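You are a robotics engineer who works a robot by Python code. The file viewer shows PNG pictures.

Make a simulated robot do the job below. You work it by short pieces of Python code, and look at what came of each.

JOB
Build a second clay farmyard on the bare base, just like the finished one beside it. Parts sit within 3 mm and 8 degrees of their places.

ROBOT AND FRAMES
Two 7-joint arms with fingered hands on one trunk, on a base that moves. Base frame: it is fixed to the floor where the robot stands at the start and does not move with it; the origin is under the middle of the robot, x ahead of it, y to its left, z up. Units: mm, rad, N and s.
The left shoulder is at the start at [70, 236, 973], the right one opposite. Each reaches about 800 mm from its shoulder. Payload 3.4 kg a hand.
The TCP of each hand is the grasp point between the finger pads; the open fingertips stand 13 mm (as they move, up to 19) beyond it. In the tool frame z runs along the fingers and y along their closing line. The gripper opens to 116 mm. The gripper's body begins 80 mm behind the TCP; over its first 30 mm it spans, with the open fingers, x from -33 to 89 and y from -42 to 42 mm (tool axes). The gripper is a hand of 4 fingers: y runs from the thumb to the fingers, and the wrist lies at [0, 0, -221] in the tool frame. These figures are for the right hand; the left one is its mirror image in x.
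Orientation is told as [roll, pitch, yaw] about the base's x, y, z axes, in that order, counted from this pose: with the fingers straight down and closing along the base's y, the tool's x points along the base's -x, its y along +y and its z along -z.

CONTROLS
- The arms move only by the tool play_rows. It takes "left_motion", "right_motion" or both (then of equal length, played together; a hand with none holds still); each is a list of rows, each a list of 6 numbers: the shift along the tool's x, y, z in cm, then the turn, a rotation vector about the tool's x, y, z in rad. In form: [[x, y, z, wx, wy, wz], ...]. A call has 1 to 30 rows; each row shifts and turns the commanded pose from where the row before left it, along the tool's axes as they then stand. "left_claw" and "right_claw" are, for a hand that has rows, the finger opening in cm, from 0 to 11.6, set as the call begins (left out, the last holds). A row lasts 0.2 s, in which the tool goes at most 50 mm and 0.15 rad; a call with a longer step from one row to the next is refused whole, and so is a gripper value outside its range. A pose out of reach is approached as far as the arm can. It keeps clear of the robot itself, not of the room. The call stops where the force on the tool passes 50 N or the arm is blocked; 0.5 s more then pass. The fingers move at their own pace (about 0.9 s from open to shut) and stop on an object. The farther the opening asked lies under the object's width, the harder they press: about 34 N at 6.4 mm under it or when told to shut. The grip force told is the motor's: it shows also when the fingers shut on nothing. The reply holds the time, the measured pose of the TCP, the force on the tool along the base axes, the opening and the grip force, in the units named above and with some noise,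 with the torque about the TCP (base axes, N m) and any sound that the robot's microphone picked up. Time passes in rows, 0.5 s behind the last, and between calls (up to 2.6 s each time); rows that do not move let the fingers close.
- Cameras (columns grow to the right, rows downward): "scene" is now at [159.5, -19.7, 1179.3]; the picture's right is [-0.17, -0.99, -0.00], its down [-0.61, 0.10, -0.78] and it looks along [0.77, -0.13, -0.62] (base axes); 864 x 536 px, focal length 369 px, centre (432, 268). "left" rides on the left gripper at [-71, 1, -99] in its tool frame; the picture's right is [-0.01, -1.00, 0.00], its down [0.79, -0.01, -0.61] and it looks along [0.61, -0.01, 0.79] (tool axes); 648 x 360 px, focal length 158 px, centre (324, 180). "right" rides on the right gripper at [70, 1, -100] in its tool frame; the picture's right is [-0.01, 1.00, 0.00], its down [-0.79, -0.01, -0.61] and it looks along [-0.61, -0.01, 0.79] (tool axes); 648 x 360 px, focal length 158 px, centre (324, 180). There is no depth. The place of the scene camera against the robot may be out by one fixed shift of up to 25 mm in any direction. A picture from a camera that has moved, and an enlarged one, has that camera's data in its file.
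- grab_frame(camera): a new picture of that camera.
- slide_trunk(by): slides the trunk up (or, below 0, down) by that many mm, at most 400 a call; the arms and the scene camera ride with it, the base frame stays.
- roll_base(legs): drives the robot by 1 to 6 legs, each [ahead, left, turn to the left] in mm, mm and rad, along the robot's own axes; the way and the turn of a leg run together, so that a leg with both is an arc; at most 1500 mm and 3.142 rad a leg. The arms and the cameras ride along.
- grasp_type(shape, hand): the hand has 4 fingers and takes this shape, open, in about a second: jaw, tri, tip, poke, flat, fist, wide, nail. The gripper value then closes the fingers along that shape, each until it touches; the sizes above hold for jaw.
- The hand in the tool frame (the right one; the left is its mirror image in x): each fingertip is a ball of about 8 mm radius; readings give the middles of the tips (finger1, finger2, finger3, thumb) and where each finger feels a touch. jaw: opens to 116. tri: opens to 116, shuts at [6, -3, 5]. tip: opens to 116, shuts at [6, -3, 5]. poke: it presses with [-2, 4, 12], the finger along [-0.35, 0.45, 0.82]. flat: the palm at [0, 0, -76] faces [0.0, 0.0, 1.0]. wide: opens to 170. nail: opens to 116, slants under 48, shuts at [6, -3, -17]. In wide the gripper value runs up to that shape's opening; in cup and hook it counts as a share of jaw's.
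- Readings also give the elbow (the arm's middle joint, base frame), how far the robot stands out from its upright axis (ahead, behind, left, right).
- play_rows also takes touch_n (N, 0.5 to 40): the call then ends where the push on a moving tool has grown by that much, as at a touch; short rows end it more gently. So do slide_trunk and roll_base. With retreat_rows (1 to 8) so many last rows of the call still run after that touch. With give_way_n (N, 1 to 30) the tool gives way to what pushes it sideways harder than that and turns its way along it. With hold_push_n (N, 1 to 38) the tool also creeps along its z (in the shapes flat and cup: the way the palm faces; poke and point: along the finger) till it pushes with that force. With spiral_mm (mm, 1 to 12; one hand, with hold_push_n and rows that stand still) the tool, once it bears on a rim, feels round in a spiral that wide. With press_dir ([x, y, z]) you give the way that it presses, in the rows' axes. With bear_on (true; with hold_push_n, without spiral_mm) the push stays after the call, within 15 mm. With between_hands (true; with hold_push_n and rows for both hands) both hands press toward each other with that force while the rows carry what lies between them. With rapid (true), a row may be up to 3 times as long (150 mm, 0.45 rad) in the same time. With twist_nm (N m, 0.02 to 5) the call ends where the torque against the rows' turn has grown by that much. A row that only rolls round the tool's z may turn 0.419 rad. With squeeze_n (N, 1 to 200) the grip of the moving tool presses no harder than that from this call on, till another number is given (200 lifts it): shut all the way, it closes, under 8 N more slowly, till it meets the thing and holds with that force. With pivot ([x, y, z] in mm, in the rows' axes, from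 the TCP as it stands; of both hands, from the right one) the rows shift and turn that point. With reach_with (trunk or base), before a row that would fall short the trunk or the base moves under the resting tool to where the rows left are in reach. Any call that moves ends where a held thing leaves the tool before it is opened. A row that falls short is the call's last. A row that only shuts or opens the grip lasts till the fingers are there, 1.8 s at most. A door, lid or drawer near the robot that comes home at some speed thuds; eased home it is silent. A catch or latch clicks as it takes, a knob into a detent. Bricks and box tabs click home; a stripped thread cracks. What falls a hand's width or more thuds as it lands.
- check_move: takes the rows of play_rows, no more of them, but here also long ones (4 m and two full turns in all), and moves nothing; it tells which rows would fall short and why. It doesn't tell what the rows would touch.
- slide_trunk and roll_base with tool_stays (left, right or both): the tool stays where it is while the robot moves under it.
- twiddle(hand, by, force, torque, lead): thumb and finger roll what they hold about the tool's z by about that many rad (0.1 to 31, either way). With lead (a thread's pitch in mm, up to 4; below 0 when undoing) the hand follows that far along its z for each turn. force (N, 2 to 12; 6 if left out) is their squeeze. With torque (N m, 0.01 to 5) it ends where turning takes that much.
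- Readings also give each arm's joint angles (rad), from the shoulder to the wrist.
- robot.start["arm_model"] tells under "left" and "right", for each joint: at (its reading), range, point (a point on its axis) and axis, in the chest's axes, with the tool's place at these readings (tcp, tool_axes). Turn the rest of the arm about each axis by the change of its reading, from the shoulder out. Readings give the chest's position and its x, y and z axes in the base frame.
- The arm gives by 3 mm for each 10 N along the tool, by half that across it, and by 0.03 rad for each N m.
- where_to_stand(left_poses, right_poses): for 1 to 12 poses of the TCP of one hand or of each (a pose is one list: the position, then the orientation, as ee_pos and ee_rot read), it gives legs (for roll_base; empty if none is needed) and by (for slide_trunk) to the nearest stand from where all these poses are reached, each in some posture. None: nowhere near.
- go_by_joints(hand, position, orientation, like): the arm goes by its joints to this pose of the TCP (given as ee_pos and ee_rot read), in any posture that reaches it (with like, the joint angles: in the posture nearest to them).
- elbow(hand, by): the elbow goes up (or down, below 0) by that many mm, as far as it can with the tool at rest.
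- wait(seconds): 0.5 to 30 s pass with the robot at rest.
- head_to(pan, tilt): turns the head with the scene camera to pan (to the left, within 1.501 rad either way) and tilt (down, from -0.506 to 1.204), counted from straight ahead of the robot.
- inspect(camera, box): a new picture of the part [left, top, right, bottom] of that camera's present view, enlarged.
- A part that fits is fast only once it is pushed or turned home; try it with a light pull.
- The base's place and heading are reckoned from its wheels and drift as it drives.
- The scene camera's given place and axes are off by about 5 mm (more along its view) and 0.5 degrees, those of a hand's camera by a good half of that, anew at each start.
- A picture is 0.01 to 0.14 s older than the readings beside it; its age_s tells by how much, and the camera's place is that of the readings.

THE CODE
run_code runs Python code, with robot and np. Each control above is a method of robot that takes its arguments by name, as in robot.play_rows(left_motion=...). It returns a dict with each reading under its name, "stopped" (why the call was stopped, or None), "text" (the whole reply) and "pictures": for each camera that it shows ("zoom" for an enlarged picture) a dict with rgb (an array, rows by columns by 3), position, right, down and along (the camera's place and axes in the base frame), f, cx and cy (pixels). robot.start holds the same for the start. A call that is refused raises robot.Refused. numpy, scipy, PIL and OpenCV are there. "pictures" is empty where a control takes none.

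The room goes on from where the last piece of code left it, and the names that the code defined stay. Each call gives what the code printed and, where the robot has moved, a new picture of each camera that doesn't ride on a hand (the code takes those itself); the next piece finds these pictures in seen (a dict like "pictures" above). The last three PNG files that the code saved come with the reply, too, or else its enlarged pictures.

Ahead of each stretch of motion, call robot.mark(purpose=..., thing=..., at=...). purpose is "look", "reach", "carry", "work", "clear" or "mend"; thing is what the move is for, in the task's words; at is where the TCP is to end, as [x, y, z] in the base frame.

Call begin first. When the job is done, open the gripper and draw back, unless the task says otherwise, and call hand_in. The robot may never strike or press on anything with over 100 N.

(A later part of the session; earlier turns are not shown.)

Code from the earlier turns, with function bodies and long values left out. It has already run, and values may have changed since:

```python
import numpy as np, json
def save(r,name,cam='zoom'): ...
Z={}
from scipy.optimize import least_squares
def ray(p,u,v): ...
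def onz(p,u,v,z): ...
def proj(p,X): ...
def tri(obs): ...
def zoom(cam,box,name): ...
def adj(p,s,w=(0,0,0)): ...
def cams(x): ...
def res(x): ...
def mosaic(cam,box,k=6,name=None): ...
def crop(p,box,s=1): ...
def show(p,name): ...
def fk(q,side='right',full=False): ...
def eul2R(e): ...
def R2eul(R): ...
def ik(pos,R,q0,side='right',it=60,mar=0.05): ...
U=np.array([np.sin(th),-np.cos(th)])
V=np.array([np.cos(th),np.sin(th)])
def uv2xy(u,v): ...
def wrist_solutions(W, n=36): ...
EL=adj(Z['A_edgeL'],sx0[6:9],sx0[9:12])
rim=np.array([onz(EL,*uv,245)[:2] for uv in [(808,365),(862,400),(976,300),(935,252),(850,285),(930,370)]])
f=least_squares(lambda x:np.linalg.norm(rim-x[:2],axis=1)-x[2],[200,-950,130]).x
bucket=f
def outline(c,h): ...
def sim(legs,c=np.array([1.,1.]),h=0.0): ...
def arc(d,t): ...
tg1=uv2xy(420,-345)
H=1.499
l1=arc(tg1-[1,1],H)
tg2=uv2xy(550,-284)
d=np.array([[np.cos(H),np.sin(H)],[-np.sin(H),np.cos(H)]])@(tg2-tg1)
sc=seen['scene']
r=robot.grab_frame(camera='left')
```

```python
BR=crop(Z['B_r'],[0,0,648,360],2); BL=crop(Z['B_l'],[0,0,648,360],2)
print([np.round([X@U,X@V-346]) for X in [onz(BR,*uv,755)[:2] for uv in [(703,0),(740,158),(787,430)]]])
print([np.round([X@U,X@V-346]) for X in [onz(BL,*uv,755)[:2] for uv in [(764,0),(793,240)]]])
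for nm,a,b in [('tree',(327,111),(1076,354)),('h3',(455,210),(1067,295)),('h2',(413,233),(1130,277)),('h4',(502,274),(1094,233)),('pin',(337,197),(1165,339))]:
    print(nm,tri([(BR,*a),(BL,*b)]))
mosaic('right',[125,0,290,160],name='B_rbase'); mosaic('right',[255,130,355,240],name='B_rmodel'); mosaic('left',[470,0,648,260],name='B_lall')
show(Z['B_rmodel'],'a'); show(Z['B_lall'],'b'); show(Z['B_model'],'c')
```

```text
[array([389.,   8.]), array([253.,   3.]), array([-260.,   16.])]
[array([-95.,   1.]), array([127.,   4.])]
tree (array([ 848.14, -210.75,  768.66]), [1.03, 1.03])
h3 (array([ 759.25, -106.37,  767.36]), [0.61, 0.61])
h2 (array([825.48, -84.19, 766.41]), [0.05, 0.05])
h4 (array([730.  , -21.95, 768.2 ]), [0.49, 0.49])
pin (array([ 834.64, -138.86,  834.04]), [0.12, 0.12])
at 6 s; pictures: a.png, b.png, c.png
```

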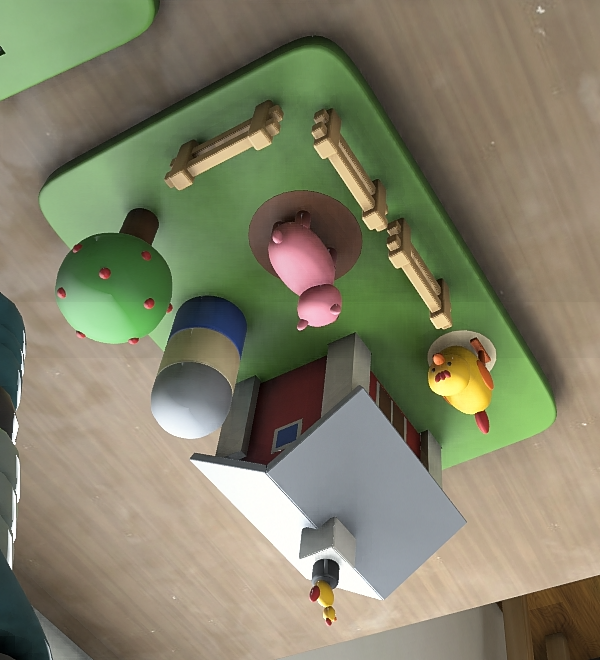

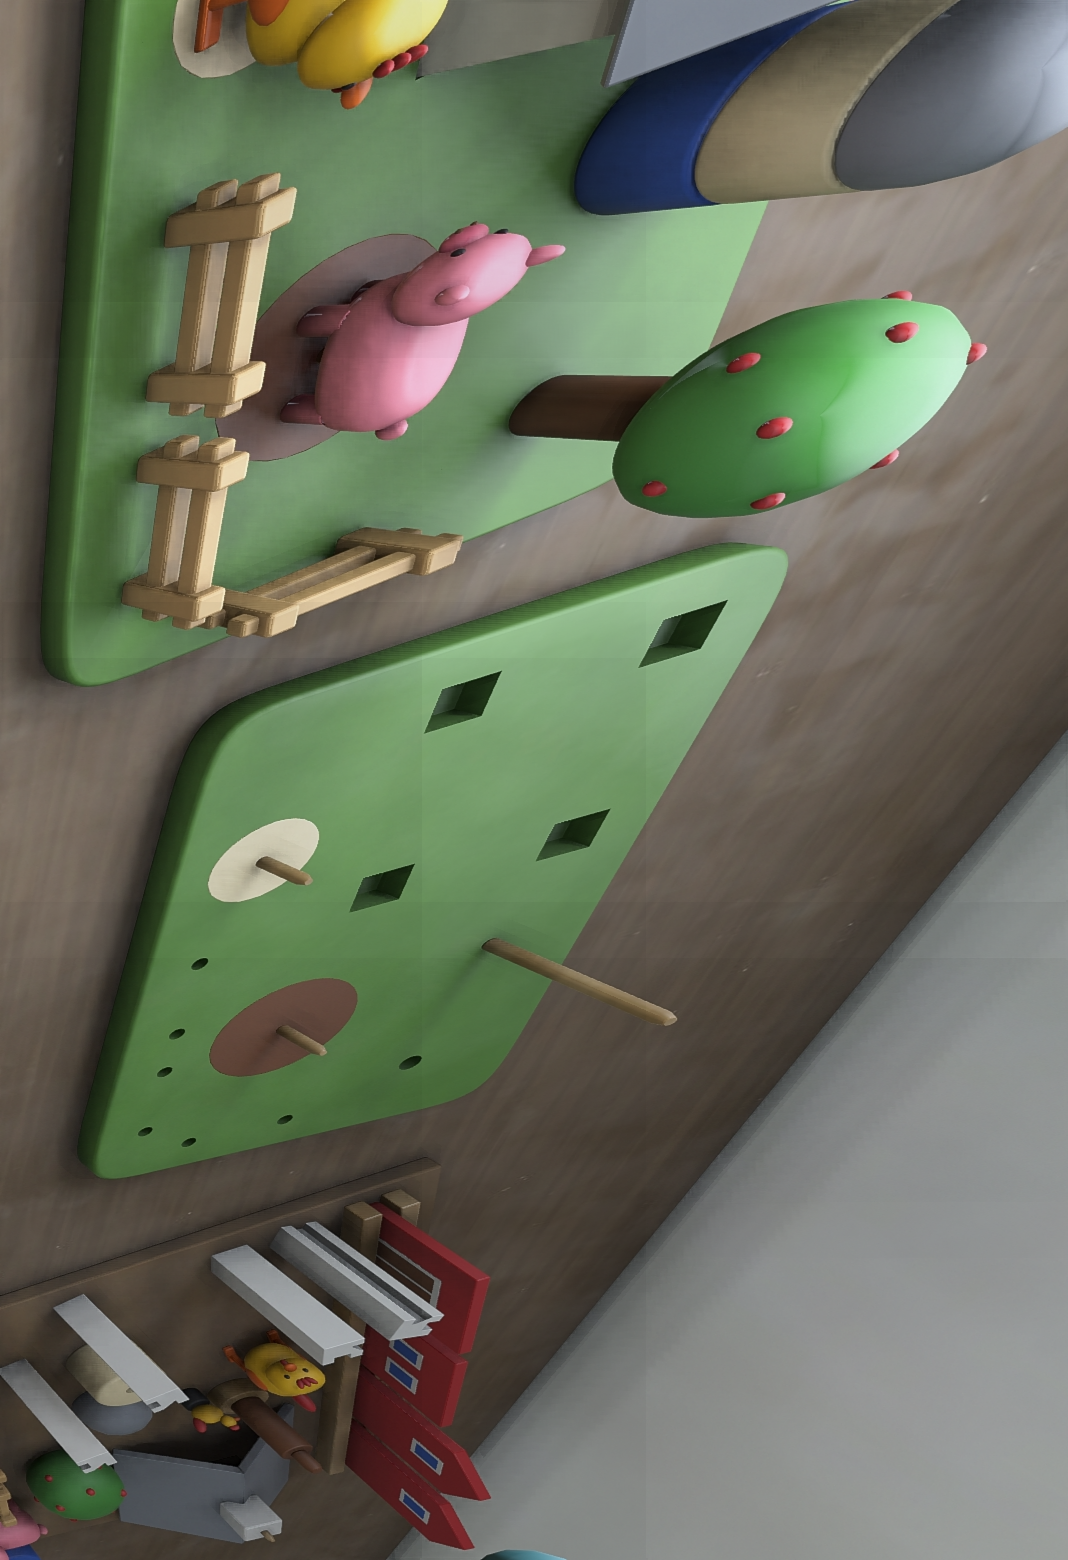

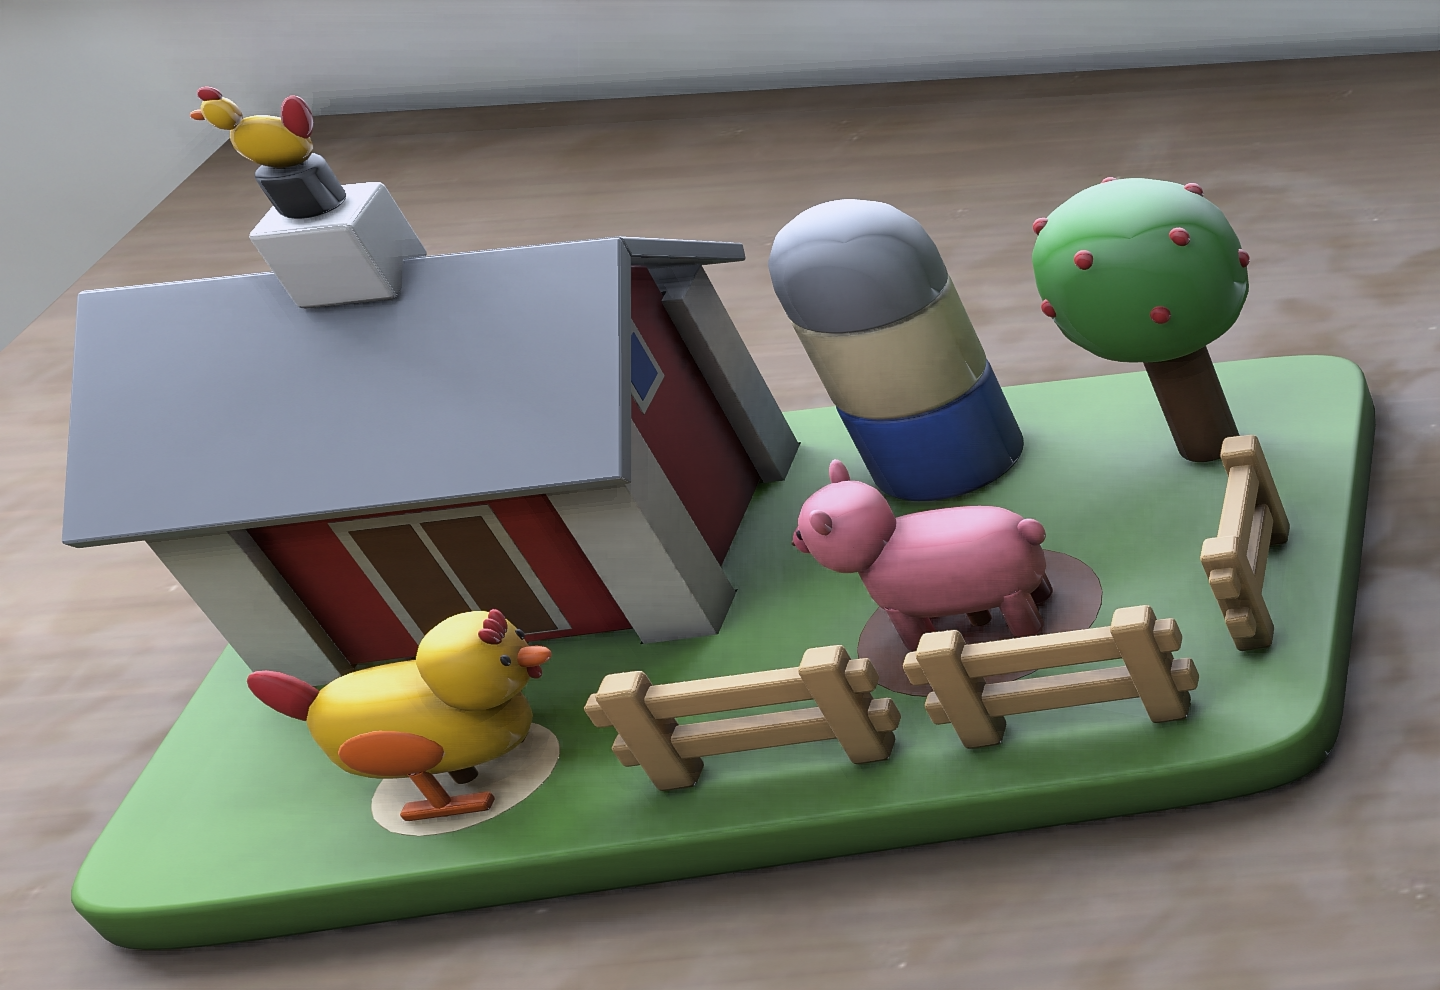

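```python
c=np.array([133.5,-401.0]); h=1.5055; tg2=uv2xy(548,-283); d=np.array([[np.cos(h),np.sin(h)],[-np.sin(h),np.cos(h)]])@(tg2-c); print(d); sim([[d[0],d[1],0]],c,h)
r=robot.roll_base(legs=[[float(d[0]),float(d[1]),0.0]]); print(r['stopped']); print(r['text'][-420:])
r=robot.slide_trunk(by=70); print(r['stopped']); print(r['text']); last=r
```

```text
[ -94.7  -101.28]
[ 228.38 -502.11] 1.5055 table 27 bucket 59
None
], [18.7, -66.7, 5.1]]
right_joint angles: [0.269, 2.496, 0.169, 1.616, -0.592, 1.901, 1.742]
right_elbow: [628.7, -491.3, 1193.7]
trunk travel left (down, up): [-479.0, 461.0]
robot x, y, heading: [232.1, -502.2, 1.506]
stands out: [551.0, 263.0, 294.0, 467.0]
chest position: [230.7, -503.4, 972.0]
chest axes: [[0.0649, 0.9979, -0.0023], [-0.9979, 0.0649, 0.001], [0.0011, 0.0022, 1.0]]
head pan, tilt: [-1.299, 0.75]
None
time: 9.3
left_ee_pos: [286.1, -53.5, 1141.7]
left_ee_rot: [0.002, 0.001, 1.506]
left_ft_force: [0.4, -0.2, 0.3]
left_torque: [0.0, -0.01, -0.03]
left_finger_gap: 115.5
left_grip_force: 0.0
left_shape: jaw
left_fingertips: [[-19.0, 66.1, 4.6], [18.7, 66.1, 5.4], [19.6, -66.2, 5.6], [-19.3, -66.2, 5.1]]
left_joint angles: [2.304, -0.141, -1.66, 0.656, -0.944, 2.014, -0.663]
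left_elbow: [78.4, -225.5, 1219.1]
right_ee_pos: [616.1, -211.3, 1162.2]
right_ee_rot: [0.002, 0.003, 1.506]
right_ft_force: [-0.9, 0.4, -0.3]
right_torque: [-0.01, 0.0, -0.02]
right_finger_gap: 116.0
right_grip_force: 0.1
right_shape: jaw
right_fingertips: [[18.4, 66.7, 4.8], [-19.0, 65.8, 4.4], [-18.8, -66.4, 5.1], [18.7, -66.7, 5.1]]
right_joint angles: [0.269, 2.494, 0.169, 1.616, -0.592, 1.901, 1.742]
right_elbow: [629.4, -492.9, 1261.2]
trunk travel left (down, up): [-549.0, 391.0]
robot x, y, heading: [232.2, -502.2, 1.506]
stands out: [551.0, 263.0, 294.0, 468.0]
chest position: [231.5, -504.6, 1042.3]
chest axes: [[0.0648, 0.9979, -0.0021], [-0.9979, 0.0648, 0.0016], [0.0017, 0.002, 1.0]]
head pan, tilt: [-1.299, 0.75]
at 9 s; pictures: scene
```

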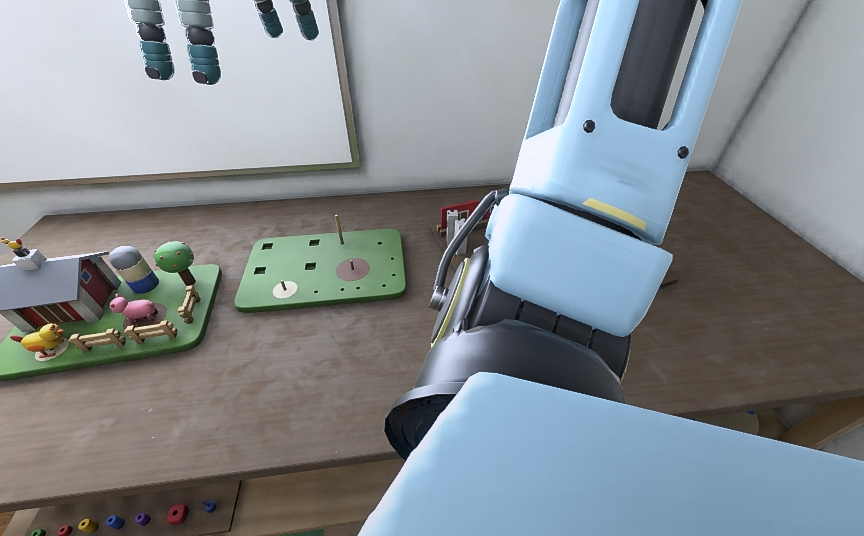

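```python
mosaic('scene',[225,205,415,320],name='C_base'); mosaic('scene',[0,225,230,385],name='C_model'); mosaic('scene',[425,190,500,270],name='C_tray')
r=robot.grab_frame(camera='right'); Z['C_r']=r['pictures']['right']; r=robot.grab_frame(camera='left'); Z['C_l']=r['pictures']['left']
def pbox(cam_pic,pts,m=8):
    q=proj(cam_pic,np.array(pts)); return [q[:,0].min()-m,q[:,1].min()-m,q[:,0].max()+m,q[:,1].max()+m]
basepts=[[655,-15,755],[815,35,770],[895,-245,770],[720,-295,755],[835,-139,840]]
mosaic('right',pbox(Z['C_r'],basepts),name='C_rbase'); mosaic('left',pbox(Z['C_l'],basepts+[[925,-295,760],[1070,-600,860],[670,-450,760]]),name='C_lbase')
show(Z['C_base'],'a'); show(Z['C_rbase'],'b'); show(Z['C_lbase'],'c')
```

```text
at 9 s; pictures: a.png, b.png, c.png
```

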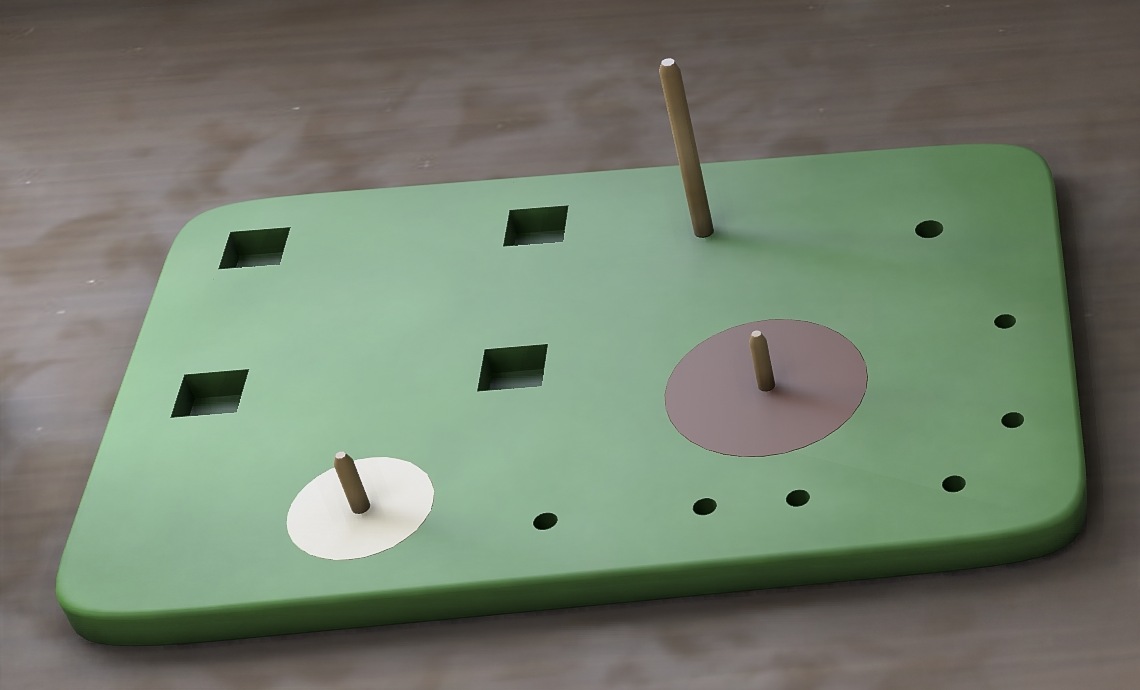

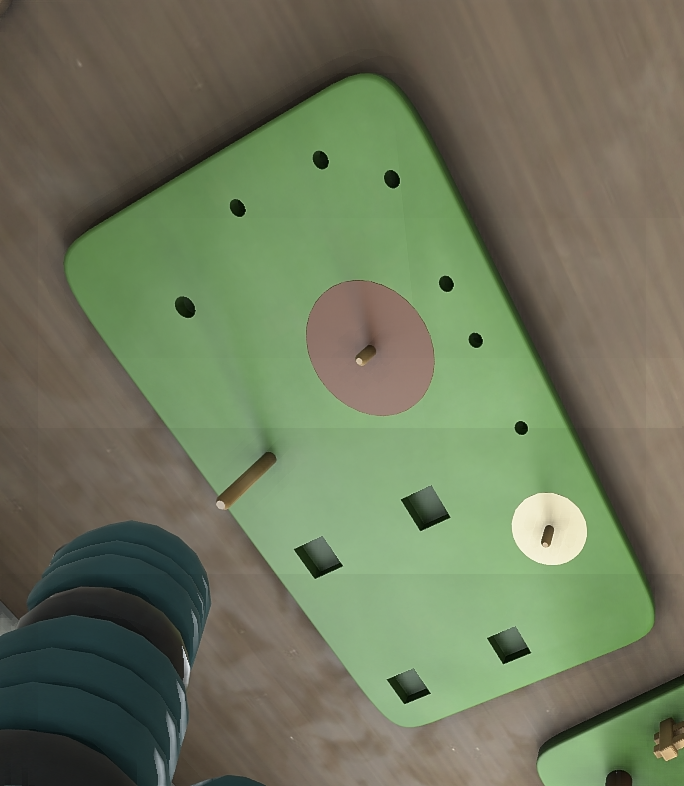

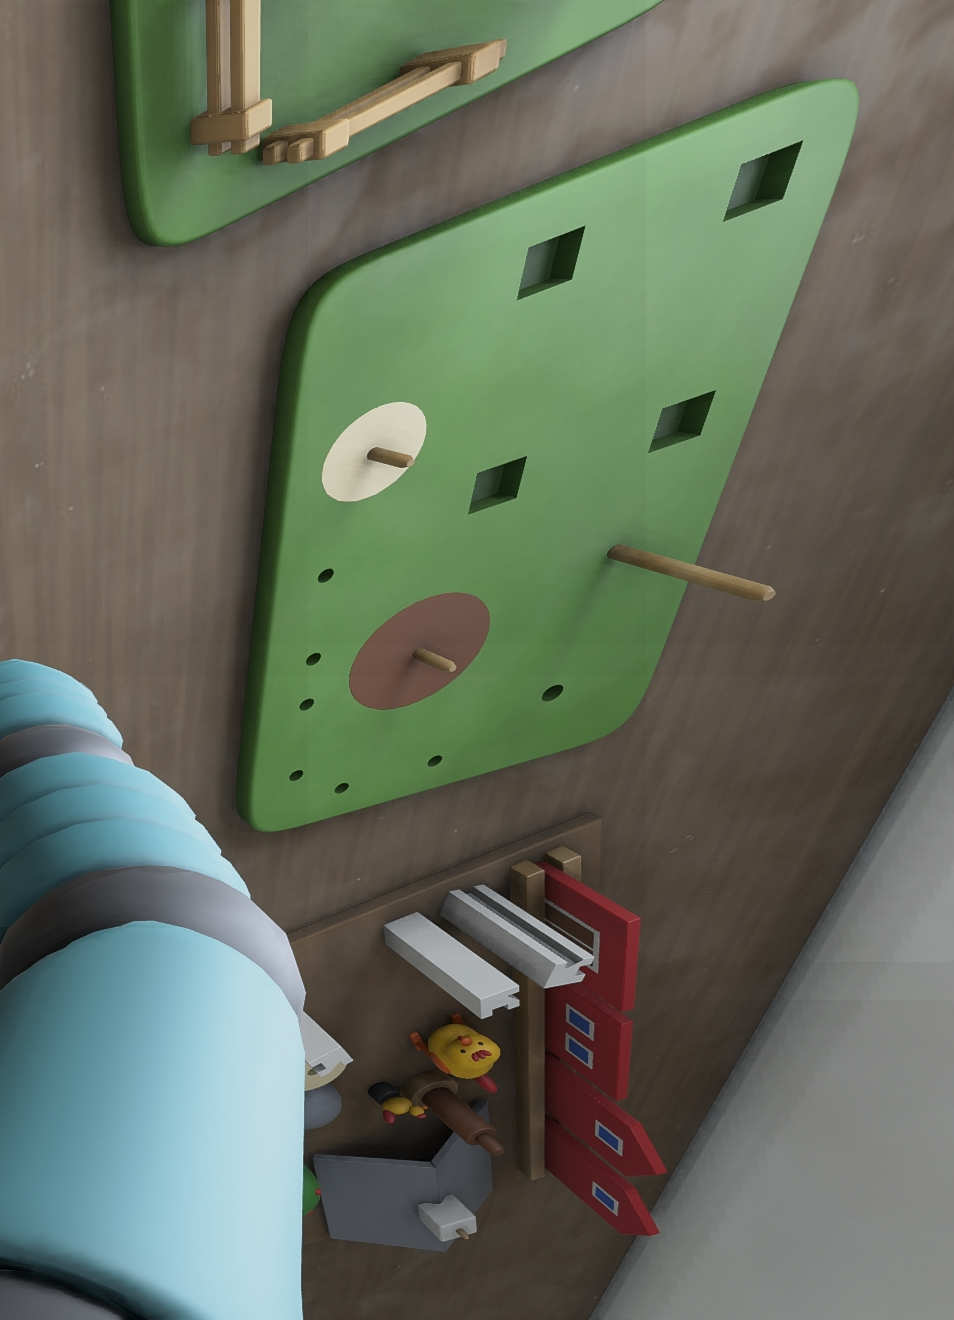

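```python
lib=r'''
import numpy as np, cv2
from scipy.spatial.transform import Rotation as Rot
from scipy.optimize import least_squares
from scipy.ndimage import map_coordinates, gaussian_filter1d
from PIL import Image
def camfix(p,c):
    # c: shift (mm) and turn (mrad) in the camera's own axes
    M=np.array([p['right'],p['down'],p['along']],float).T
    u,_,vt=np.linalg.svd(M); M=u@vt
    q=dict(p); q['position']=np.array(p['position'],float)+M@np.array(c[:3]); M=M@Rot.from_rotvec(np.array(c[3:6])*1e-3).as_matrix()
    q['right'],q['down'],q['along']=M.T; return q
def Rz(a): return np.array([[np.cos(a),-np.sin(a),0],[np.sin(a),np.cos(a),0],[0,0,1.]])
def place(P,pose):
    # pose: x,y,z,yaw(deg)[,tilt about own x, own y (deg)]
    R=Rz(np.radians(pose[3]))
    if len(pose)>4: R=R@Rot.from_rotvec(np.radians([pose[4],pose[5],0])).as_matrix()
    return np.asarray(P,float)@R.T+np.array(pose[:3])
def seg(a,b,n=8,m=0.12):
    a=np.array(a,float);b=np.array(b,float); t=np.linspace(m,1-m,n)[:,None]; P=a+(b-a)*t
    return np.stack([P,P+(b-a)/np.linalg.norm(b-a)*0.2],1)
def poly(pts,n=8,closed=True,m=0.12):
    pts=list(pts); return np.concatenate([seg(pts[i],pts[(i+1)%len(pts)],n,m) for i in range(len(pts)-(0 if closed else 1))])
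def circ(c,r,n=16,a0=0,a1=2*np.pi):
    a=np.linspace(a0,a1,n,endpoint=False)+(a1-a0)/n/2; P=np.array(c,float)+r*np.c_[np.cos(a),np.sin(a),0*a]
    return np.stack([P,P+0.2*np.c_[-np.sin(a),np.cos(a),0*a]],1)
def cylsil(a,b,r,eye,n=8,m=0.1):
    a=np.array(a,float);b=np.array(b,float); ax=(b-a)/np.linalg.norm(b-a); e=np.array(eye)-a; e-=ax*(e@ax); D=np.linalg.norm(e); e/=D; s=np.cross(ax,e); c=r/D
    return np.concatenate([seg(a+o,b+o,n,m) for o in [r*(c*e+k*np.sqrt(1-c*c)*s) for k in(1,-1)]])
def pj(p,X):
    d=np.asarray(X,float)-p['position']; w=d@p['along']
    return np.stack([p['cx']+p['f']*(d@p['right'])/w, p['cy']+p['f']*(d@p['down'])/w],-1)
_FI={}
def fimg(p):
    k=id(p['rgb'])
    if k not in _FI:
        if len(_FI)>30: _FI.clear()
        _FI[k]=(p['rgb'],cv2.GaussianBlur(np.asarray(p['rgb']).astype(np.float32),(0,0),0.8))
    return _FI[k][1]
def find_edges(p,S,rng,thr=3.0,prior=0.5):
    a=pj(p,S[:,0]); t=pj(p,S[:,1])-a; t/=np.linalg.norm(t,axis=1)[:,None]+1e-12; n=np.c_[-t[:,1],t[:,0]]
    o=np.arange(-rng-2,rng+2.01,0.5); im=fimg(p); H,W=im.shape[:2]; prof=0
    for s in(-2,-1,0,1,2):
        Q=a[:,None]+n[:,None]*o[None,:,None]+t[:,None]*s-0.5
        prof=prof+cv2.remap(im,Q[...,0].astype(np.float32),Q[...,1].astype(np.float32),cv2.INTER_LINEAR,borderMode=cv2.BORDER_REPLICATE)/5
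    g=np.linalg.norm(gaussian_filter1d(prof,1.2,axis=1,order=1)*2,axis=2)/np.sqrt(3)
    gm=g.copy(); gm[:,1:-1]*=(g[:,1:-1]>=g[:,2:])&(g[:,1:-1]>=g[:,:-2]); gm[:,:3]=0; gm[:,-3:]=0
    i=np.argmax(gm*(1-prior*(np.abs(o)/(rng+2))**2),1).clip(1,len(o)-2); k=np.arange(len(a))
    y0,y1,y2=g[k,i-1],g[k,i],g[k,i+1]; off=o[i]+0.25*(y0-y2)/np.minimum(y0-2*y1+y2,-1e-6)
    ok=(gm[k,i]>thr)&(a[:,0]>3)&(a[:,1]>3)&(a[:,0]<W-3)&(a[:,1]<H-3)&((S[:,0]-p['position'])@p['along']>0)
    return a+n*off[:,None],n,ok
def fit(model,x0,free,rngs=(12,6,3),prior=None,thr=3.0,verbose=True,fs=0.7):
    """model(x)-> list of (cam, samples); x dict of arrays; free: {name: indices or None}; prior(x)->residuals"""
    x={k:np.array(v,float).ravel().copy() for k,v in x0.items()}
    idx=[(k,i) for k,v in free.items() for i in (range(len(x[k])) if v is None else v)]
    def setx(v):
        y={k:a.copy() for k,a in x.items()}
        for (k,i),w in zip(idx,v): y[k][i]=w
        return y
    for rng in rngs:
        E=[find_edges(p,S,rng,thr) for p,S in model(x)]
        def res(v,parts=False):
            y=setx(v); r=[((pj(p,S[:,0])-e)*n).sum(1)[ok] for (p,S),(e,n,ok) in zip(model(y),E)]
            if parts: return r
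            return np.concatenate(r+([np.array(prior(y))] if prior else []))
        nd=sum(int(e[2].sum()) for e in E); sc=max(fs,rng/8)
        def rob(v):
            r=res(v); d=r[:nd]; r[:nd]=np.sign(d)*sc*np.sqrt(np.log1p((d/sc)**2)); return r
        v0=np.array([x[k][i] for k,i in idx])
        def jac(v):
            f0=rob(v); J=np.zeros((len(f0),len(v)))
            for j in range(len(v)):
                w=v.copy(); w[j]+=1e-4; J[:,j]=(rob(w)-f0)/1e-4
            return J
        s=least_squares(rob,v0,jac=jac,max_nfev=25,xtol=1e-7); pr=res(s.x,True); x=setx(s.x)
    if verbose: print('fit:',[f"{int((np.abs(r)<1).sum())}/{len(r)}/{len(e[2])} {np.median(np.abs(r)) if len(r) else 0:.2f}" for r,e in zip(pr,E)])
    try:
        sd=np.sqrt(np.diag(np.linalg.inv(s.jac.T@s.jac))); x['_sd']=sd
    except Exception: pass
    return x
def overlay(p,Ss,name,margin=40,size=900,color=(255,0,255),save=True):
    if not isinstance(Ss,list): Ss=[Ss]
    A=np.concatenate([pj(p,S[:,0] if S.ndim==3 else S) for S in Ss]); H,W=p['rgb'].shape[:2]
    l,t=np.maximum(A.min(0)-margin,0).astype(int); r,b=np.minimum(A.max(0)+margin,[W,H]).astype(int)
    s=size/max(r-l,b-t); im=cv2.resize(np.ascontiguousarray(np.asarray(p['rgb'])[t:b,l:r]).astype(np.uint8),None,fx=s,fy=s,interpolation=cv2.INTER_CUBIC if s>1 else cv2.INTER_AREA)
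    for q in (A-[l,t])*s-0.5: cv2.circle(im,(int(q[0]*16),int(q[1]*16)),20,color,-1,cv2.LINE_AA,4)
    if save: Image.fromarray(im).save(name+'.png')
    return im
def hcat(ims,name,h=None):
    h=h or max(i.shape[0] for i in ims)
    Image.fromarray(np.concatenate([np.pad(i,((0,max(0,h-i.shape[0])),(0,6),(0,0)))[:h] for i in ims],1)).save(name+'.png')
'''
open('lib.py','w').write(lib); exec(lib)
# first: points by hand
obs={'C_base':dict(h1=(254.5,248),h2=(536,226),h3=(513,368),h4=(210,393),tree=(929,229),f1=(1005,321),f2=(1012.5,420),f3=(954,484),f4=(798,498),f5=(705,507),f6=(545,521),siloT=(668,62),pigT=(757,334),henT=(341,455)),
'C_rbase':dict(h1=(408,686),h2=(318.5,557),h3=(425.5,508),h4=(509,645),tree=(185,307),f1=(237.5,208),f2=(321,159.5),f3=(392,179),f4=(446.5,284),f5=(475.5,340),f6=(521,428),siloT=(221,505),pigT=(360,360),henT=(546,543)),
'C_lbase':dict(h1=(763,181),h2=(682,421),h3=(498,485),h4=(551,263),tree=(553,693),f1=(435,761),f2=(342,788),f3=(296,775.5),f4=(307,704.5),f5=(313.5,659),f6=(325.5,575.5),siloT=(771,593),pigT=(453,667),henT=(411,462))}
camof={'C_base':0,'C_rbase':1,'C_lbase':2}
def rs(v):
    C={n:camfix(Z[n],v[6*i:6*i+6]) for n,i in camof.items()}; r=[]; Xs={}
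    for k in obs['C_base']:
        X,_=tri([(C[n],*obs[n][k]) for n in C]); Xs[k]=X
        for n in C: r+=list(pj(C[n],X)-obs[n][k])
    zs=np.array([X[2] for k,X in Xs.items() if k[-1]!='T']); r+=list((zs-zs.mean())*3)
    rs.Xs=Xs
    return np.r_[r,v[:3]/15,v[3:6]/6,v[6:9]/2,v[9:12]/4,v[12:15]/2,v[15:18]/4]
s=least_squares(rs,np.zeros(18)); print(s.x.reshape(3,6),s.cost); rs(s.x); Xs=rs.Xs; cam0=s.x.reshape(3,6)
yaw=np.degrees(np.arctan2(*(Xs['h3']-Xs['h4']+Xs['h2']-Xs['h1'])[[1,0]])); print(yaw)
org=np.mean([Xs[k] for k in ['h1','h2','h3','h4']],0); print(org)
for k,X in Xs.items(): print(k,X,(X-org)@Rz(np.radians(yaw)))
```

```text
[[-13.3   20.44   0.6    2.21   2.63   3.68]
 [ -1.09   0.9    0.63   0.46  -0.24   4.03]
 [ -0.82   1.13   0.57   0.89   2.82  -1.76]] 9.888396250721836
-70.97567422664541
[776.97 -52.71 768.88]
h1 [795.07   0.41 768.89] [-44.32  34.43   0.  ]
h2 [823.78 -83.42 768.75] [44.29 34.25 -0.14]
h3 [ 759.05 -105.81  768.79] [ 44.36 -34.25  -0.09]
h4 [729.97 -22.03 769.11] [-44.32 -34.43   0.22]
tree [ 847.93 -209.42  769.07] [171.29  16.01   0.19]
f1 [ 809.44 -246.15  769.01] [193.46 -32.36   0.12]
f2 [ 767.45 -260.6   768.94] [193.43 -76.76   0.06]
f3 [ 738.7  -251.39  768.83] [ 175.36 -100.94   -0.05]
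f4 [ 724.23 -209.4   769.04] [ 130.94 -100.93    0.15]
f5 [ 715.81 -184.7   768.78] [ 104.84 -100.84   -0.11]
f6 [ 701.28 -142.69  768.96] [  60.4  -100.88    0.07]
siloT [ 832.53 -137.69  834.7 ] [98.45 24.83 65.82]
pigT [ 766.99 -184.01  789.22] [120.87 -52.24  20.33]
henT [695.43 -89.48 789.91] [  8.18 -89.07  21.03]
at 9 s; pictures: none, as the robot has not moved
```

```python
G=dict(bp=[776.97,-52.71,768.9,-70.98],sq=[44.35,34.35,9.6,9.6],ch=[171.3,16,193.45,-32.36,193.45,-76.76,175.36,-100.9,130.94,-100.9,104.84,-100.9,60.4,-100.9],cr=[4.2,3.3],pins=[98.45,24.83,65.8,120.87,-52.24,20.4,8.18,-89.07,21.0],pr=[3.0,2.4,2.4],
 scene=cam0[0],right=cam0[1],left=cam0[2])
def base_samples(x,eye,sq=(0,1,2,3),ch=range(7),pins=(0,1,2)):
    S=[]; a,b,w,w2=x['sq']
    for i,(sa,sb) in enumerate([(-1,1),(1,1),(1,-1),(-1,-1)]):
        if i in sq: S.append(poly([(sa*a+u*w,sb*b+v*w2,0) for u,v in[(-1,-1),(1,-1),(1,1),(-1,1)]],6,m=0.15))
    for i in ch: S.append(circ((x['ch'][2*i],x['ch'][2*i+1],0),x['cr'][0 if i==0 else 1],12))
    e=(np.array(eye)-x['bp'][:3])@Rz(np.radians(x['bp'][3]))
    for i in pins:
        px,py,h=x['pins'][3*i:3*i+3]; S.append(cylsil((px,py,1),(px,py,h-4),x['pr'][i],e,8 if i==0 else 4))
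    return place(np.concatenate(S),x['bp'])
def CF(n,x=None):
    x=x or G; p=Z[n]; return camfix(p,x[p['cam']])
BV=[('C_base',{}),('C_rbase',{}),('C_lbase',{})]
def mbase(x):
    out=[]
    for n,kw in BV:
        p=CF(n,x); out.append((p,base_samples(x,p['position'],**kw)))
    return out
def campr(x): return np.r_[x['scene'][:3]/15,x['scene'][3:]/6,x['right'][:3]/2,x['right'][3:]/4,x['left'][:3]/2,x['left'][3:]/4]
G=fit(mbase,G,dict(bp=None,sq=None,ch=None,cr=None,pins=[0,1,3,4,6,7],pr=None,scene=None,right=None,left=None),rngs=(5,3,2),prior=campr)
for k in G: print(k,G[k])
hcat([overlay(p,S,'',size=700,save=False) for p,S in mbase(G)[:2]],'a')
```

```text
fit: ['211/212/212 0.06', '211/212/212 0.07', '212/212/212 0.08']
bp [777.26 -53.23 769.13 -70.95]
sq [44.35 34.27  9.44  9.45]
ch [ 171.34   16.15  193.52  -32.23  193.52  -76.57  175.39 -100.75  131.04 -100.75  104.84 -100.74   60.47 -100.74]
cr [4.45 3.24]
pins [ 98.79  24.31  65.8  121.03 -52.17  20.4    8.03 -88.6   21.  ]
pr [3.12 2.47 2.53]
scene [-12.04  19.21   0.49   1.15   1.79   3.25]
right [-0.98  0.37  1.    1.05 -1.61  3.46]
left [-0.71  1.31 -0.04 -0.2   2.89 -2.19]
_sd [3.24 1.86 3.77 0.15 0.32 0.27 0.08 0.08 1.25 0.22 1.4  0.32 1.39 0.62 1.26 0.8  0.94 0.79 0.76 0.79 0.45 0.78 0.08 0.04 0.71 0.26 0.87 0.5  0.14 0.72 0.06
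 0.08 0.07 2.5  2.04 1.81 1.61 2.11 1.76 1.85 1.69 1.59 2.06 2.98 2.63 1.83 1.66 1.64 1.45 2.   2.12]
at 9 s; pictures: a.png
```

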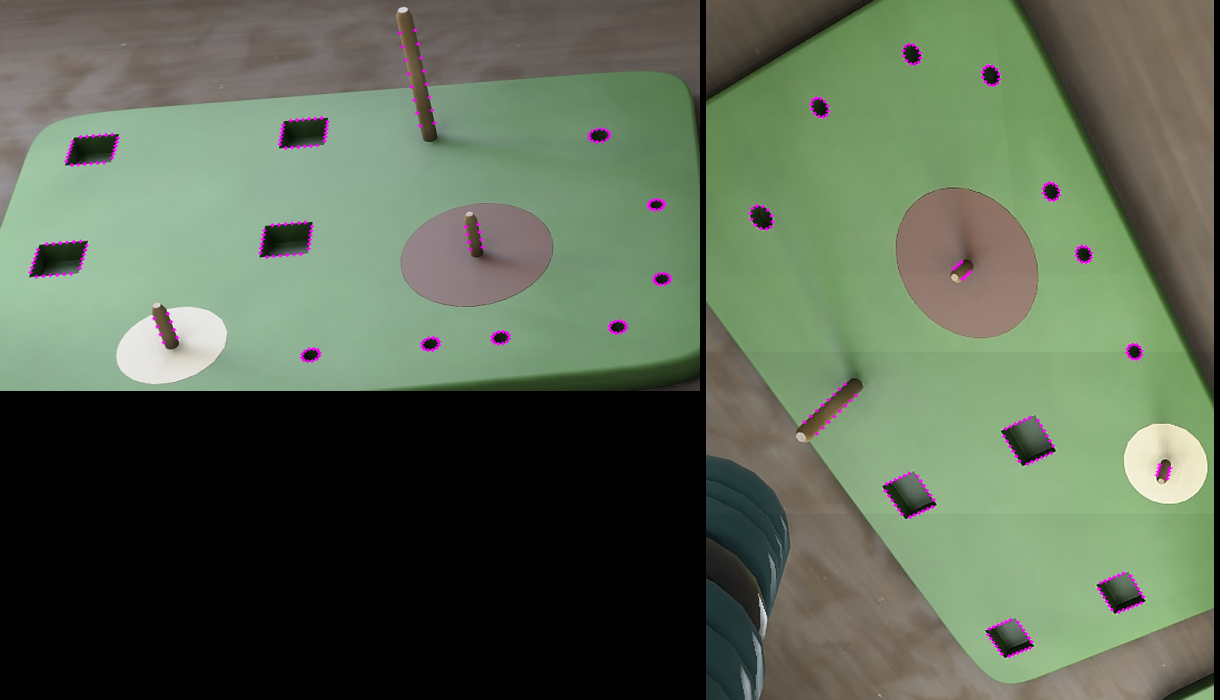

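```python
lib2=r'''
def inpoly(Q,P):
    x,y=Q[:,0][:,None],Q[:,1][:,None]; a=P; b=np.roll(P,-1,0)
    with np.errstate(all='ignore'):
        c=((a[:,1]>y)!=(b[:,1]>y))&(x<(b[:,0]-a[:,0])*(y-a[:,1])/(b[:,1]-a[:,1])+a[:,0])
    return c.sum(1)%2==1
def visible(eye,P,faces,eps=0.4):
    vis=np.ones(len(P),bool); d=P-eye; L=np.linalg.norm(d,axis=1)
    for F in faces:
        F=np.asarray(F); n=np.cross(F-F.mean(0),np.roll(F,-1,0)-F.mean(0)).sum(0); n/=np.linalg.norm(n)
        with np.errstate(all='ignore'): t=((F[0]-eye)@n)/(d@n)
        m=(t>0)&(t<1-eps/L)&vis
        if not m.any(): continue
        k=[i for i in range(3) if i!=np.argmax(np.abs(n))]
        X=eye+d[m]*t[m,None]; j=np.where(m)[0]; vis[j[inpoly(X[:,k],F[:,k])]]=False
    return vis
def prism(pts,vec,dens=None,nv=8,nh=4):
    A=np.array(pts,float); B=A+np.array(vec,float); n=len(A)
    nh=[nh]*n if np.isscalar(nh) else nh
    S=np.concatenate([seg(A[i],B[i],nv,0.06 if nv>3 else 0.25) for i in range(n) if nv]+[seg(Q[i],Q[(i+1)%n],nh[i],0.2 if nh[i]<5 else 0.08) for Q in(A,B) for i in range(n) if nh[i]])
    F=[A,B]+[np.array([A[i],A[(i+1)%n],B[(i+1)%n],B[i]]) for i in range(n)]
    return S,F
def fit(model,x0,free,rngs=(12,6,3),prior=None,thr=2.0,verbose=True,fs=0.7):
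    x={k:np.array(v,float).ravel().copy() for k,v in x0.items() if k!='_sd'}
    idx=[(k,i) for k,v in free.items() for i in (range(len(x[k])) if v is None else v)]
    def setx(v):
        y=dict(x)
        for k in free: y[k]=x[k].copy()
        for (k,i),w in zip(idx,v): y[k][i]=w
        return y
    for rng in rngs:
        E=[]
        for m in model(x):
            e,n,ok=find_edges(m[0],m[1],rng,thr)
            if len(m)>2 and m[2] is not None: ok=ok&visible(m[0]['position'],m[1][:,0],m[2]() if callable(m[2]) else m[2])
            if 'mask' in m[0]:
                q=e.astype(int); Hh,Ww=m[0]['mask'].shape; ok=ok&~m[0]['mask'][q[:,1].clip(0,Hh-1),q[:,0].clip(0,Ww-1)]
            E.append((e,n,ok))
        def res(v,parts=False):
            y=setx(v); r=[((pj(m[0],m[1][:,0])-e)*n).sum(1)[ok] for m,(e,n,ok) in zip(model(y),E)]
            if parts: return r
            return np.concatenate(r+([np.array(prior(y),float).ravel()] if prior else []))
        nd=sum(int(e[2].sum()) for e in E); sc=max(fs,rng/6)
        v=np.array([x[k][i] for k,i in idx])
        for outer in range(2):
            f0=res(v); J=np.zeros((len(f0),len(v)))
            for j in range(len(v)):
                w=v.copy(); w[j]+=1e-3; J[:,j]=(res(w)-f0)/1e-3
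            dv=np.zeros(len(v))
            for it in range(15):
                r=f0+J@dv; w=np.ones(len(r)); s_=sc*(3 if (it<3 and outer==0) else 1); w[:nd]=1/(1+(r[:nd]/s_)**2)
                Hs=J.T@(J*w[:,None])+1e-6*np.eye(len(v)); dv=-np.linalg.solve(Hs,J.T@(w*f0))
            v=v+dv
        pr=res(v,True); x=setx(v)
    if verbose: print('fit:',[f"{int((np.abs(r)<1).sum())}/{len(r)} {np.median(np.abs(r)) if len(r) else 0:.2f}" for r in pr])
    x['_sd']=np.sqrt(np.diag(np.linalg.inv(Hs))); return x
def ov(m,size=600,margin=30):
    p,S=m[:2]
    if len(m)>2 and m[2] is not None: S=S[visible(p['position'],S[:,0],m[2]() if callable(m[2]) else m[2])]
    return overlay(p,S,'',margin,size,save=False)
'''
open('lib2.py','w').write(lib2); exec(lib2)
# resect the earlier stands on the bare base
def resect(n,uvs):
    P=dict(h1=(-44.35,34.27),h2=(44.35,34.27),h3=(44.35,-34.27),h4=(-44.35,-34.27),tree=G['ch'][:2],f6=G['ch'][12:14],f2=G['ch'][4:6],f1=G['ch'][2:4],f4=G['ch'][8:10])
    f=lambda c:np.r_[np.concatenate([pj(camfix(Z[n],c),place([*P[k],0],G['bp']))-uv for k,uv in uvs.items()]),c[:3]/20,c[3:]/10]
    c=least_squares(f,np.zeros(6)).x
    def m(x):
        p=camfix(Z[n],x['c']); return [(p,base_samples(G,p['position']))]
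    return fit(m,dict(c=c),dict(c=None),rngs=(4,2),prior=lambda x:x['c']/20)['c']
def sameview(src,dst,uv): # pixel in src picture -> pixel in dst picture (same camera pose)
    a,b=Z[src],Z[dst]; return ((uv[0]-a['cx'])*b['f']/a['f']+b['cx'],(uv[1]-a['cy'])*b['f']/a['f']+b['cy'])
G['As']=resect('A_base',{k:sameview('base','A_base',uv) for k,uv in dict(h1=(154,271),h2=(316,228),h3=(379,292),h4=(208,341),tree=(544,187),f6=(478,353),f2=(683,257)).items()})
G['Bs']=resect('B_base',dict(h1=(184,265),h2=(458,247),h3=(463,365),h4=(168,386),tree=(849,249),f6=(524,492),f2=(968,408)))
G['Bl']=resect('B_lall',dict(h1=(683,634),h2=(573,835),h3=(382,888),h4=(463,702),tree=(410,1062),f6=(200,964),f2=(189,1142)))
Z['BR2']=BR
G['Br']=resect('B_rbase',{k:sameview('BR2','B_rbase',uv) for k,uv in dict(h2=(413,233),h3=(455,210),h4=(502,274),tree=(327,111),f6=(488,172),f2=(372,33)).items()})
for n in ['A_base','A_tray','A_model']: Z[n]['cam']='As'
for n in ['B_base','B_model']: Z[n]['cam']='Bs'
Z['B_lall']['cam']='Bl'; Z['B_rbase']['cam']='Br'; Z['B_rmodel']['cam']='Br'
print({k:G[k] for k in ['As','Bs','Bl','Br']})
A,L=CF('A_tray'),CF('C_lbase'); L2=CF('B_lall')
for nm,a,b in [('p2 bot',(279,492),(384,929)),('p2 top',(310,318),(481,1000)),('p2 bot2',(240,478),(418,913)),('p2 top2',(271,304),(518,987)),('w4 peak',(565,48),(659,1233)),('w3 peak',(467,87),(666,1172)),('w1 tl',(129,283),(639,916)),('tray',(29,415),(601,815))]: print(nm,tri([(A,*a),(L,*b)]))
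show(crop(Z['C_tray'],[0,0,450,480],2),'a')
```

```text
fit: ['212/212 0.05']
fit: ['211/212 0.06']
fit: ['212/212 0.08']
fit: ['191/194 0.16']
{'As': array([ -6.47,  20.64,  -1.92,   1.14, -10.04,  -7.04]), 'Bs': array([-11.74,  19.15,   1.74,   1.19,   1.52,   2.78]), 'Bl': array([ 0.26,  1.64,  1.27, -1.27,  2.38, -4.96]), 'Br': array([-3.12,  1.29,  1.46,  2.61,  1.69,  4.09])}
p2 bot (array([ 847.18, -363.88,  765.92]), [0.69, 0.69])
p2 top (array([ 846.49, -361.99,  835.52]), [0.38, 0.38])
p2 bot2 (array([ 865.37, -355.51,  762.75]), [0.17, 0.17])
p2 top2 (array([ 862.41, -353.95,  834.57]), [0.48, 0.48])
w4 peak (array([1071.22, -569.25,  849.38]), [0.34, 0.34])
w3 peak (array([1032.24, -505.09,  848.42]), [0.34, 0.34])
w1 tl (array([ 913.24, -317.98,  822.97]), [0.93, 0.93])
tray (array([ 934.93, -292.47,  759.87]), [0.52, 0.52])
at 9 s; pictures: a.png
```

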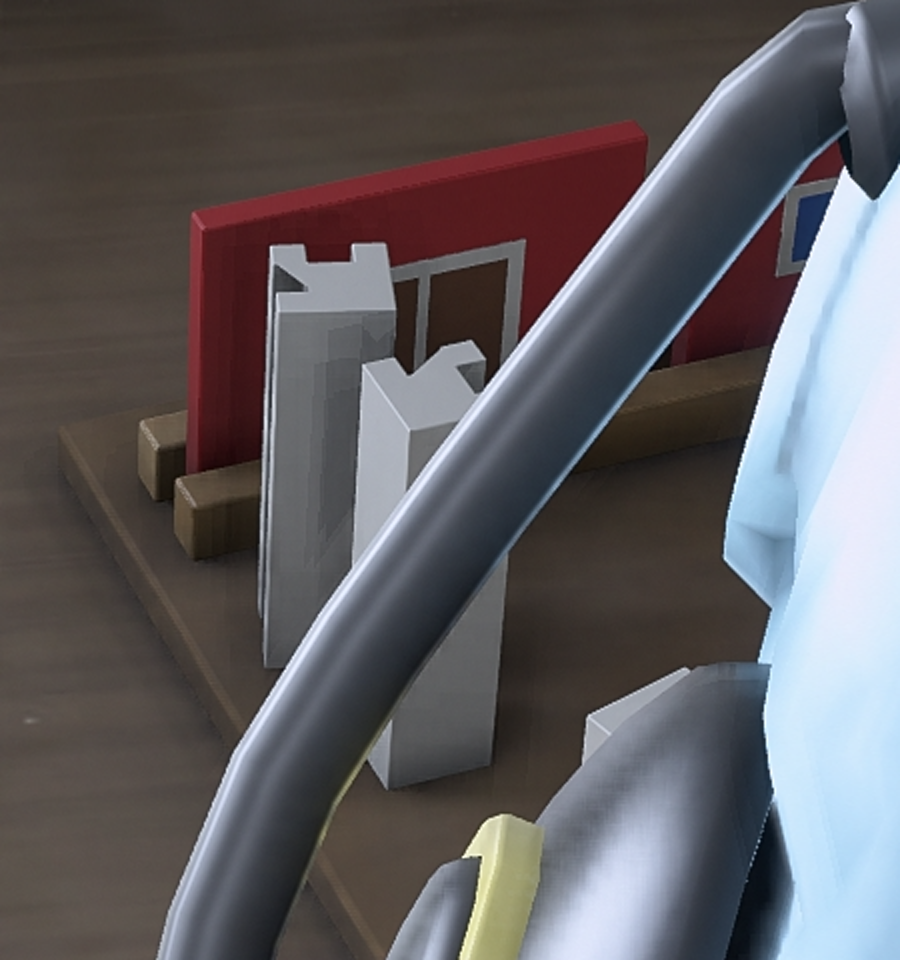

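```python
def post_geom(d):
    w,h,g,dp=d[:4]; a=w/2; g=g/2
    P=[(-a,-a),(a,-a),(a,-g),(a-dp,-g),(a-dp,g),(a,g),(a,a),(g,a),(g,a-dp),(-g,a-dp),(-g,a),(-a,a)]
    return prism([(x,y,0) for x,y in P],(0,0,h),nv=10,nh=[5,2,1,3,1,2,2,1,3,1,2,5])
def posed(geom,pose): return place(geom[0],pose),lambda:[place(F,pose) for F in geom[1]]
G['post']=np.array([18,72,7.5,4.5])
tops={1:[(194,275),(234,269),(262,285),(221,292)],2:[(271,304),(310,318),(340,303),(300,291)],3:[(475,387),(530,391),(543,375),(490,365)],4:[(666,377),(720,384),(733,367),(680,355)]}
gdir={1:(0,1),2:(3,0),3:(2,3),4:(2,3)}
for i,t in tops.items():
    P=np.array([onz(A,*uv,835) for uv in t]); c=P.mean(0)
    cor={1:0,2:3,3:2,4:2}[i]; d=P[cor]-c
    ang=np.degrees(np.arctan2(*(P-c).T[[1,0]])); y=np.degrees(np.angle(np.exp(1j*np.radians(4*(ang-45))).mean()))/4
    y0=np.degrees(np.arctan2(d[1],d[0]))-45; y=y+90*np.round((y0-y)/90)
    G[f'P{i}']=np.array([c[0],c[1],763,y]); print(G[f'P{i}'])
PV=[('A_tray',[1,2,3,4]),('C_lbase',[1,2]),('B_lall',[1,2,3,4]),('C_tray',[1])]
def mposts(x):
    g=post_geom(x['post']); out=[]
    for n,ids in PV:
        ps=[posed(g,np.r_[x[f'P{i}'][:2],x['tz'],x[f'P{i}'][3]]) for i in range(1,5)]
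        out.append((CF(n,x),np.concatenate([ps[i-1][0] for i in ids]),lambda ps=ps:sum([p[1]() for p in ps],[])))
    return out
G['tz']=np.array([763.])
G=fit(mposts,G,dict(P1=[0,1,3],P2=[0,1,3],P3=[0,1,3],P4=[0,1,3],tz=None,post=[0,1]),rngs=(8,5,3))
G=fit(mposts,G,dict(P1=[0,1,3],P2=[0,1,3],P3=[0,1,3],P4=[0,1,3],tz=None,post=None),rngs=(3,2))
for k in ['P1','P2','P3','P4','tz','post']: print(k,G[k])
M=mposts(G); hcat([ov(M[0],900),ov(M[3],500)],'a'); hcat([ov(M[1],500),ov(M[2],800)],'b')
```

```text
[ 883.84 -345.1   763.     13.42]
[ 859.07 -365.06  763.    -55.4 ]
[ 788.93 -409.25  763.   -124.06]
[ 785.09 -476.41  763.   -129.24]
fit: ['264/339 0.22', '153/167 0.17', '260/285 0.20', '46/75 0.69']
fit: ['284/334 0.15', '157/166 0.10', '286/302 0.13', '53/75 0.28']
P1 [ 884.02 -345.43  763.     14.27]
P2 [ 859.73 -365.9   763.    -58.25]
P3 [ 788.91 -409.15  763.   -132.72]
P4 [ 785.74 -476.58  763.   -135.65]
tz [764.45]
post [18.   70.22  7.25  5.01]
at 9 s; pictures: a.png, b.png
```

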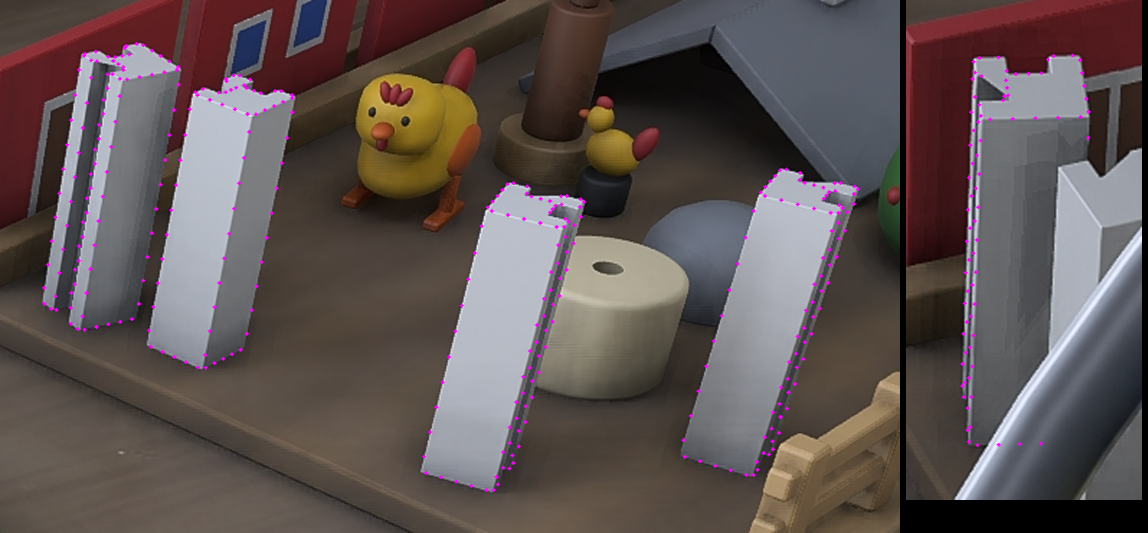

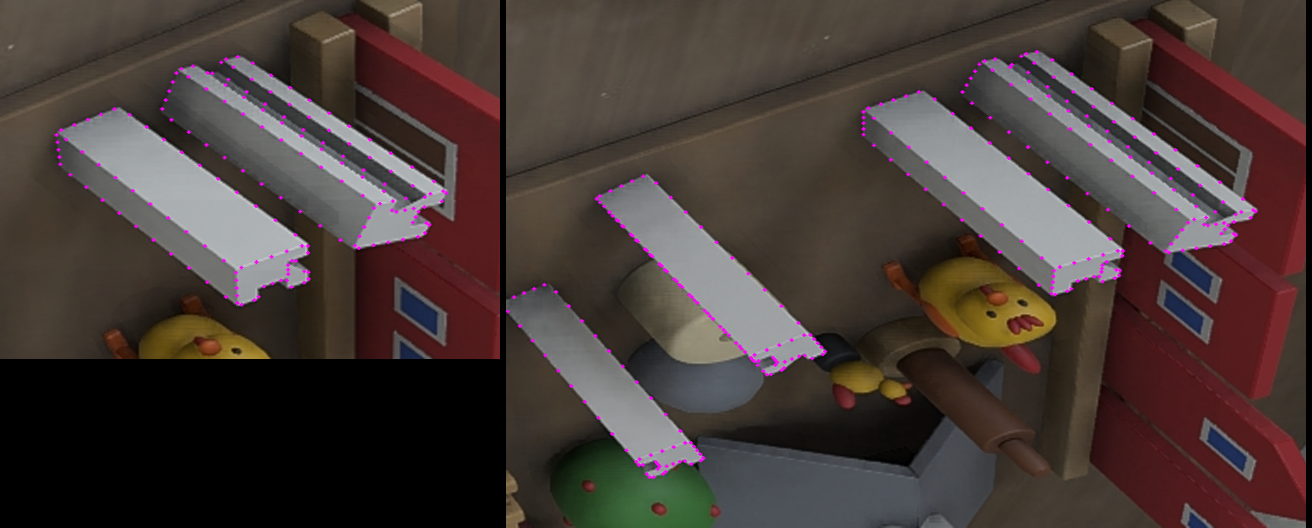

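```python
robot.mark(purpose='reach',thing='barn corner post',at=[860,-366,825])
r=robot.grasp_type(shape='tip',hand='right'); last=r
print([ (k,r[k]) for k in r if k.startswith('right')])
r=robot.grab_frame(camera='right'); show(crop(r['pictures']['right'],[0,0,648,360],1.5),'a')
zoom('scene',[180,0,420,110],'b')
```

```text
[('right_ee_pos', [615.8, -211.6, 1162.6]), ('right_ee_rot', [0.002, 0.001, 1.506]), ('right_ft_force', [-0.6, 0.1, 0.6]), ('right_torque', [0.03, -0.03, -0.02]), ('right_finger_gap', 116.0), ('right_grip_force', 0.0), ('right_shape', 'tip'), ('right_fingertips', [[18.4, 66.7, 4.8], [-19.0, 65.8, 4.4], [-18.8, -66.4, 5.1], [18.7, -66.7, 5.1]]), ('right_joint angles', [0.269, 2.494, 0.169, 1.616, -0.592, 1.902, 1.742]), ('right_elbow', [625.9, -492.4, 1261.9])]
at 10 s; pictures: scene, a.png, b.png
```

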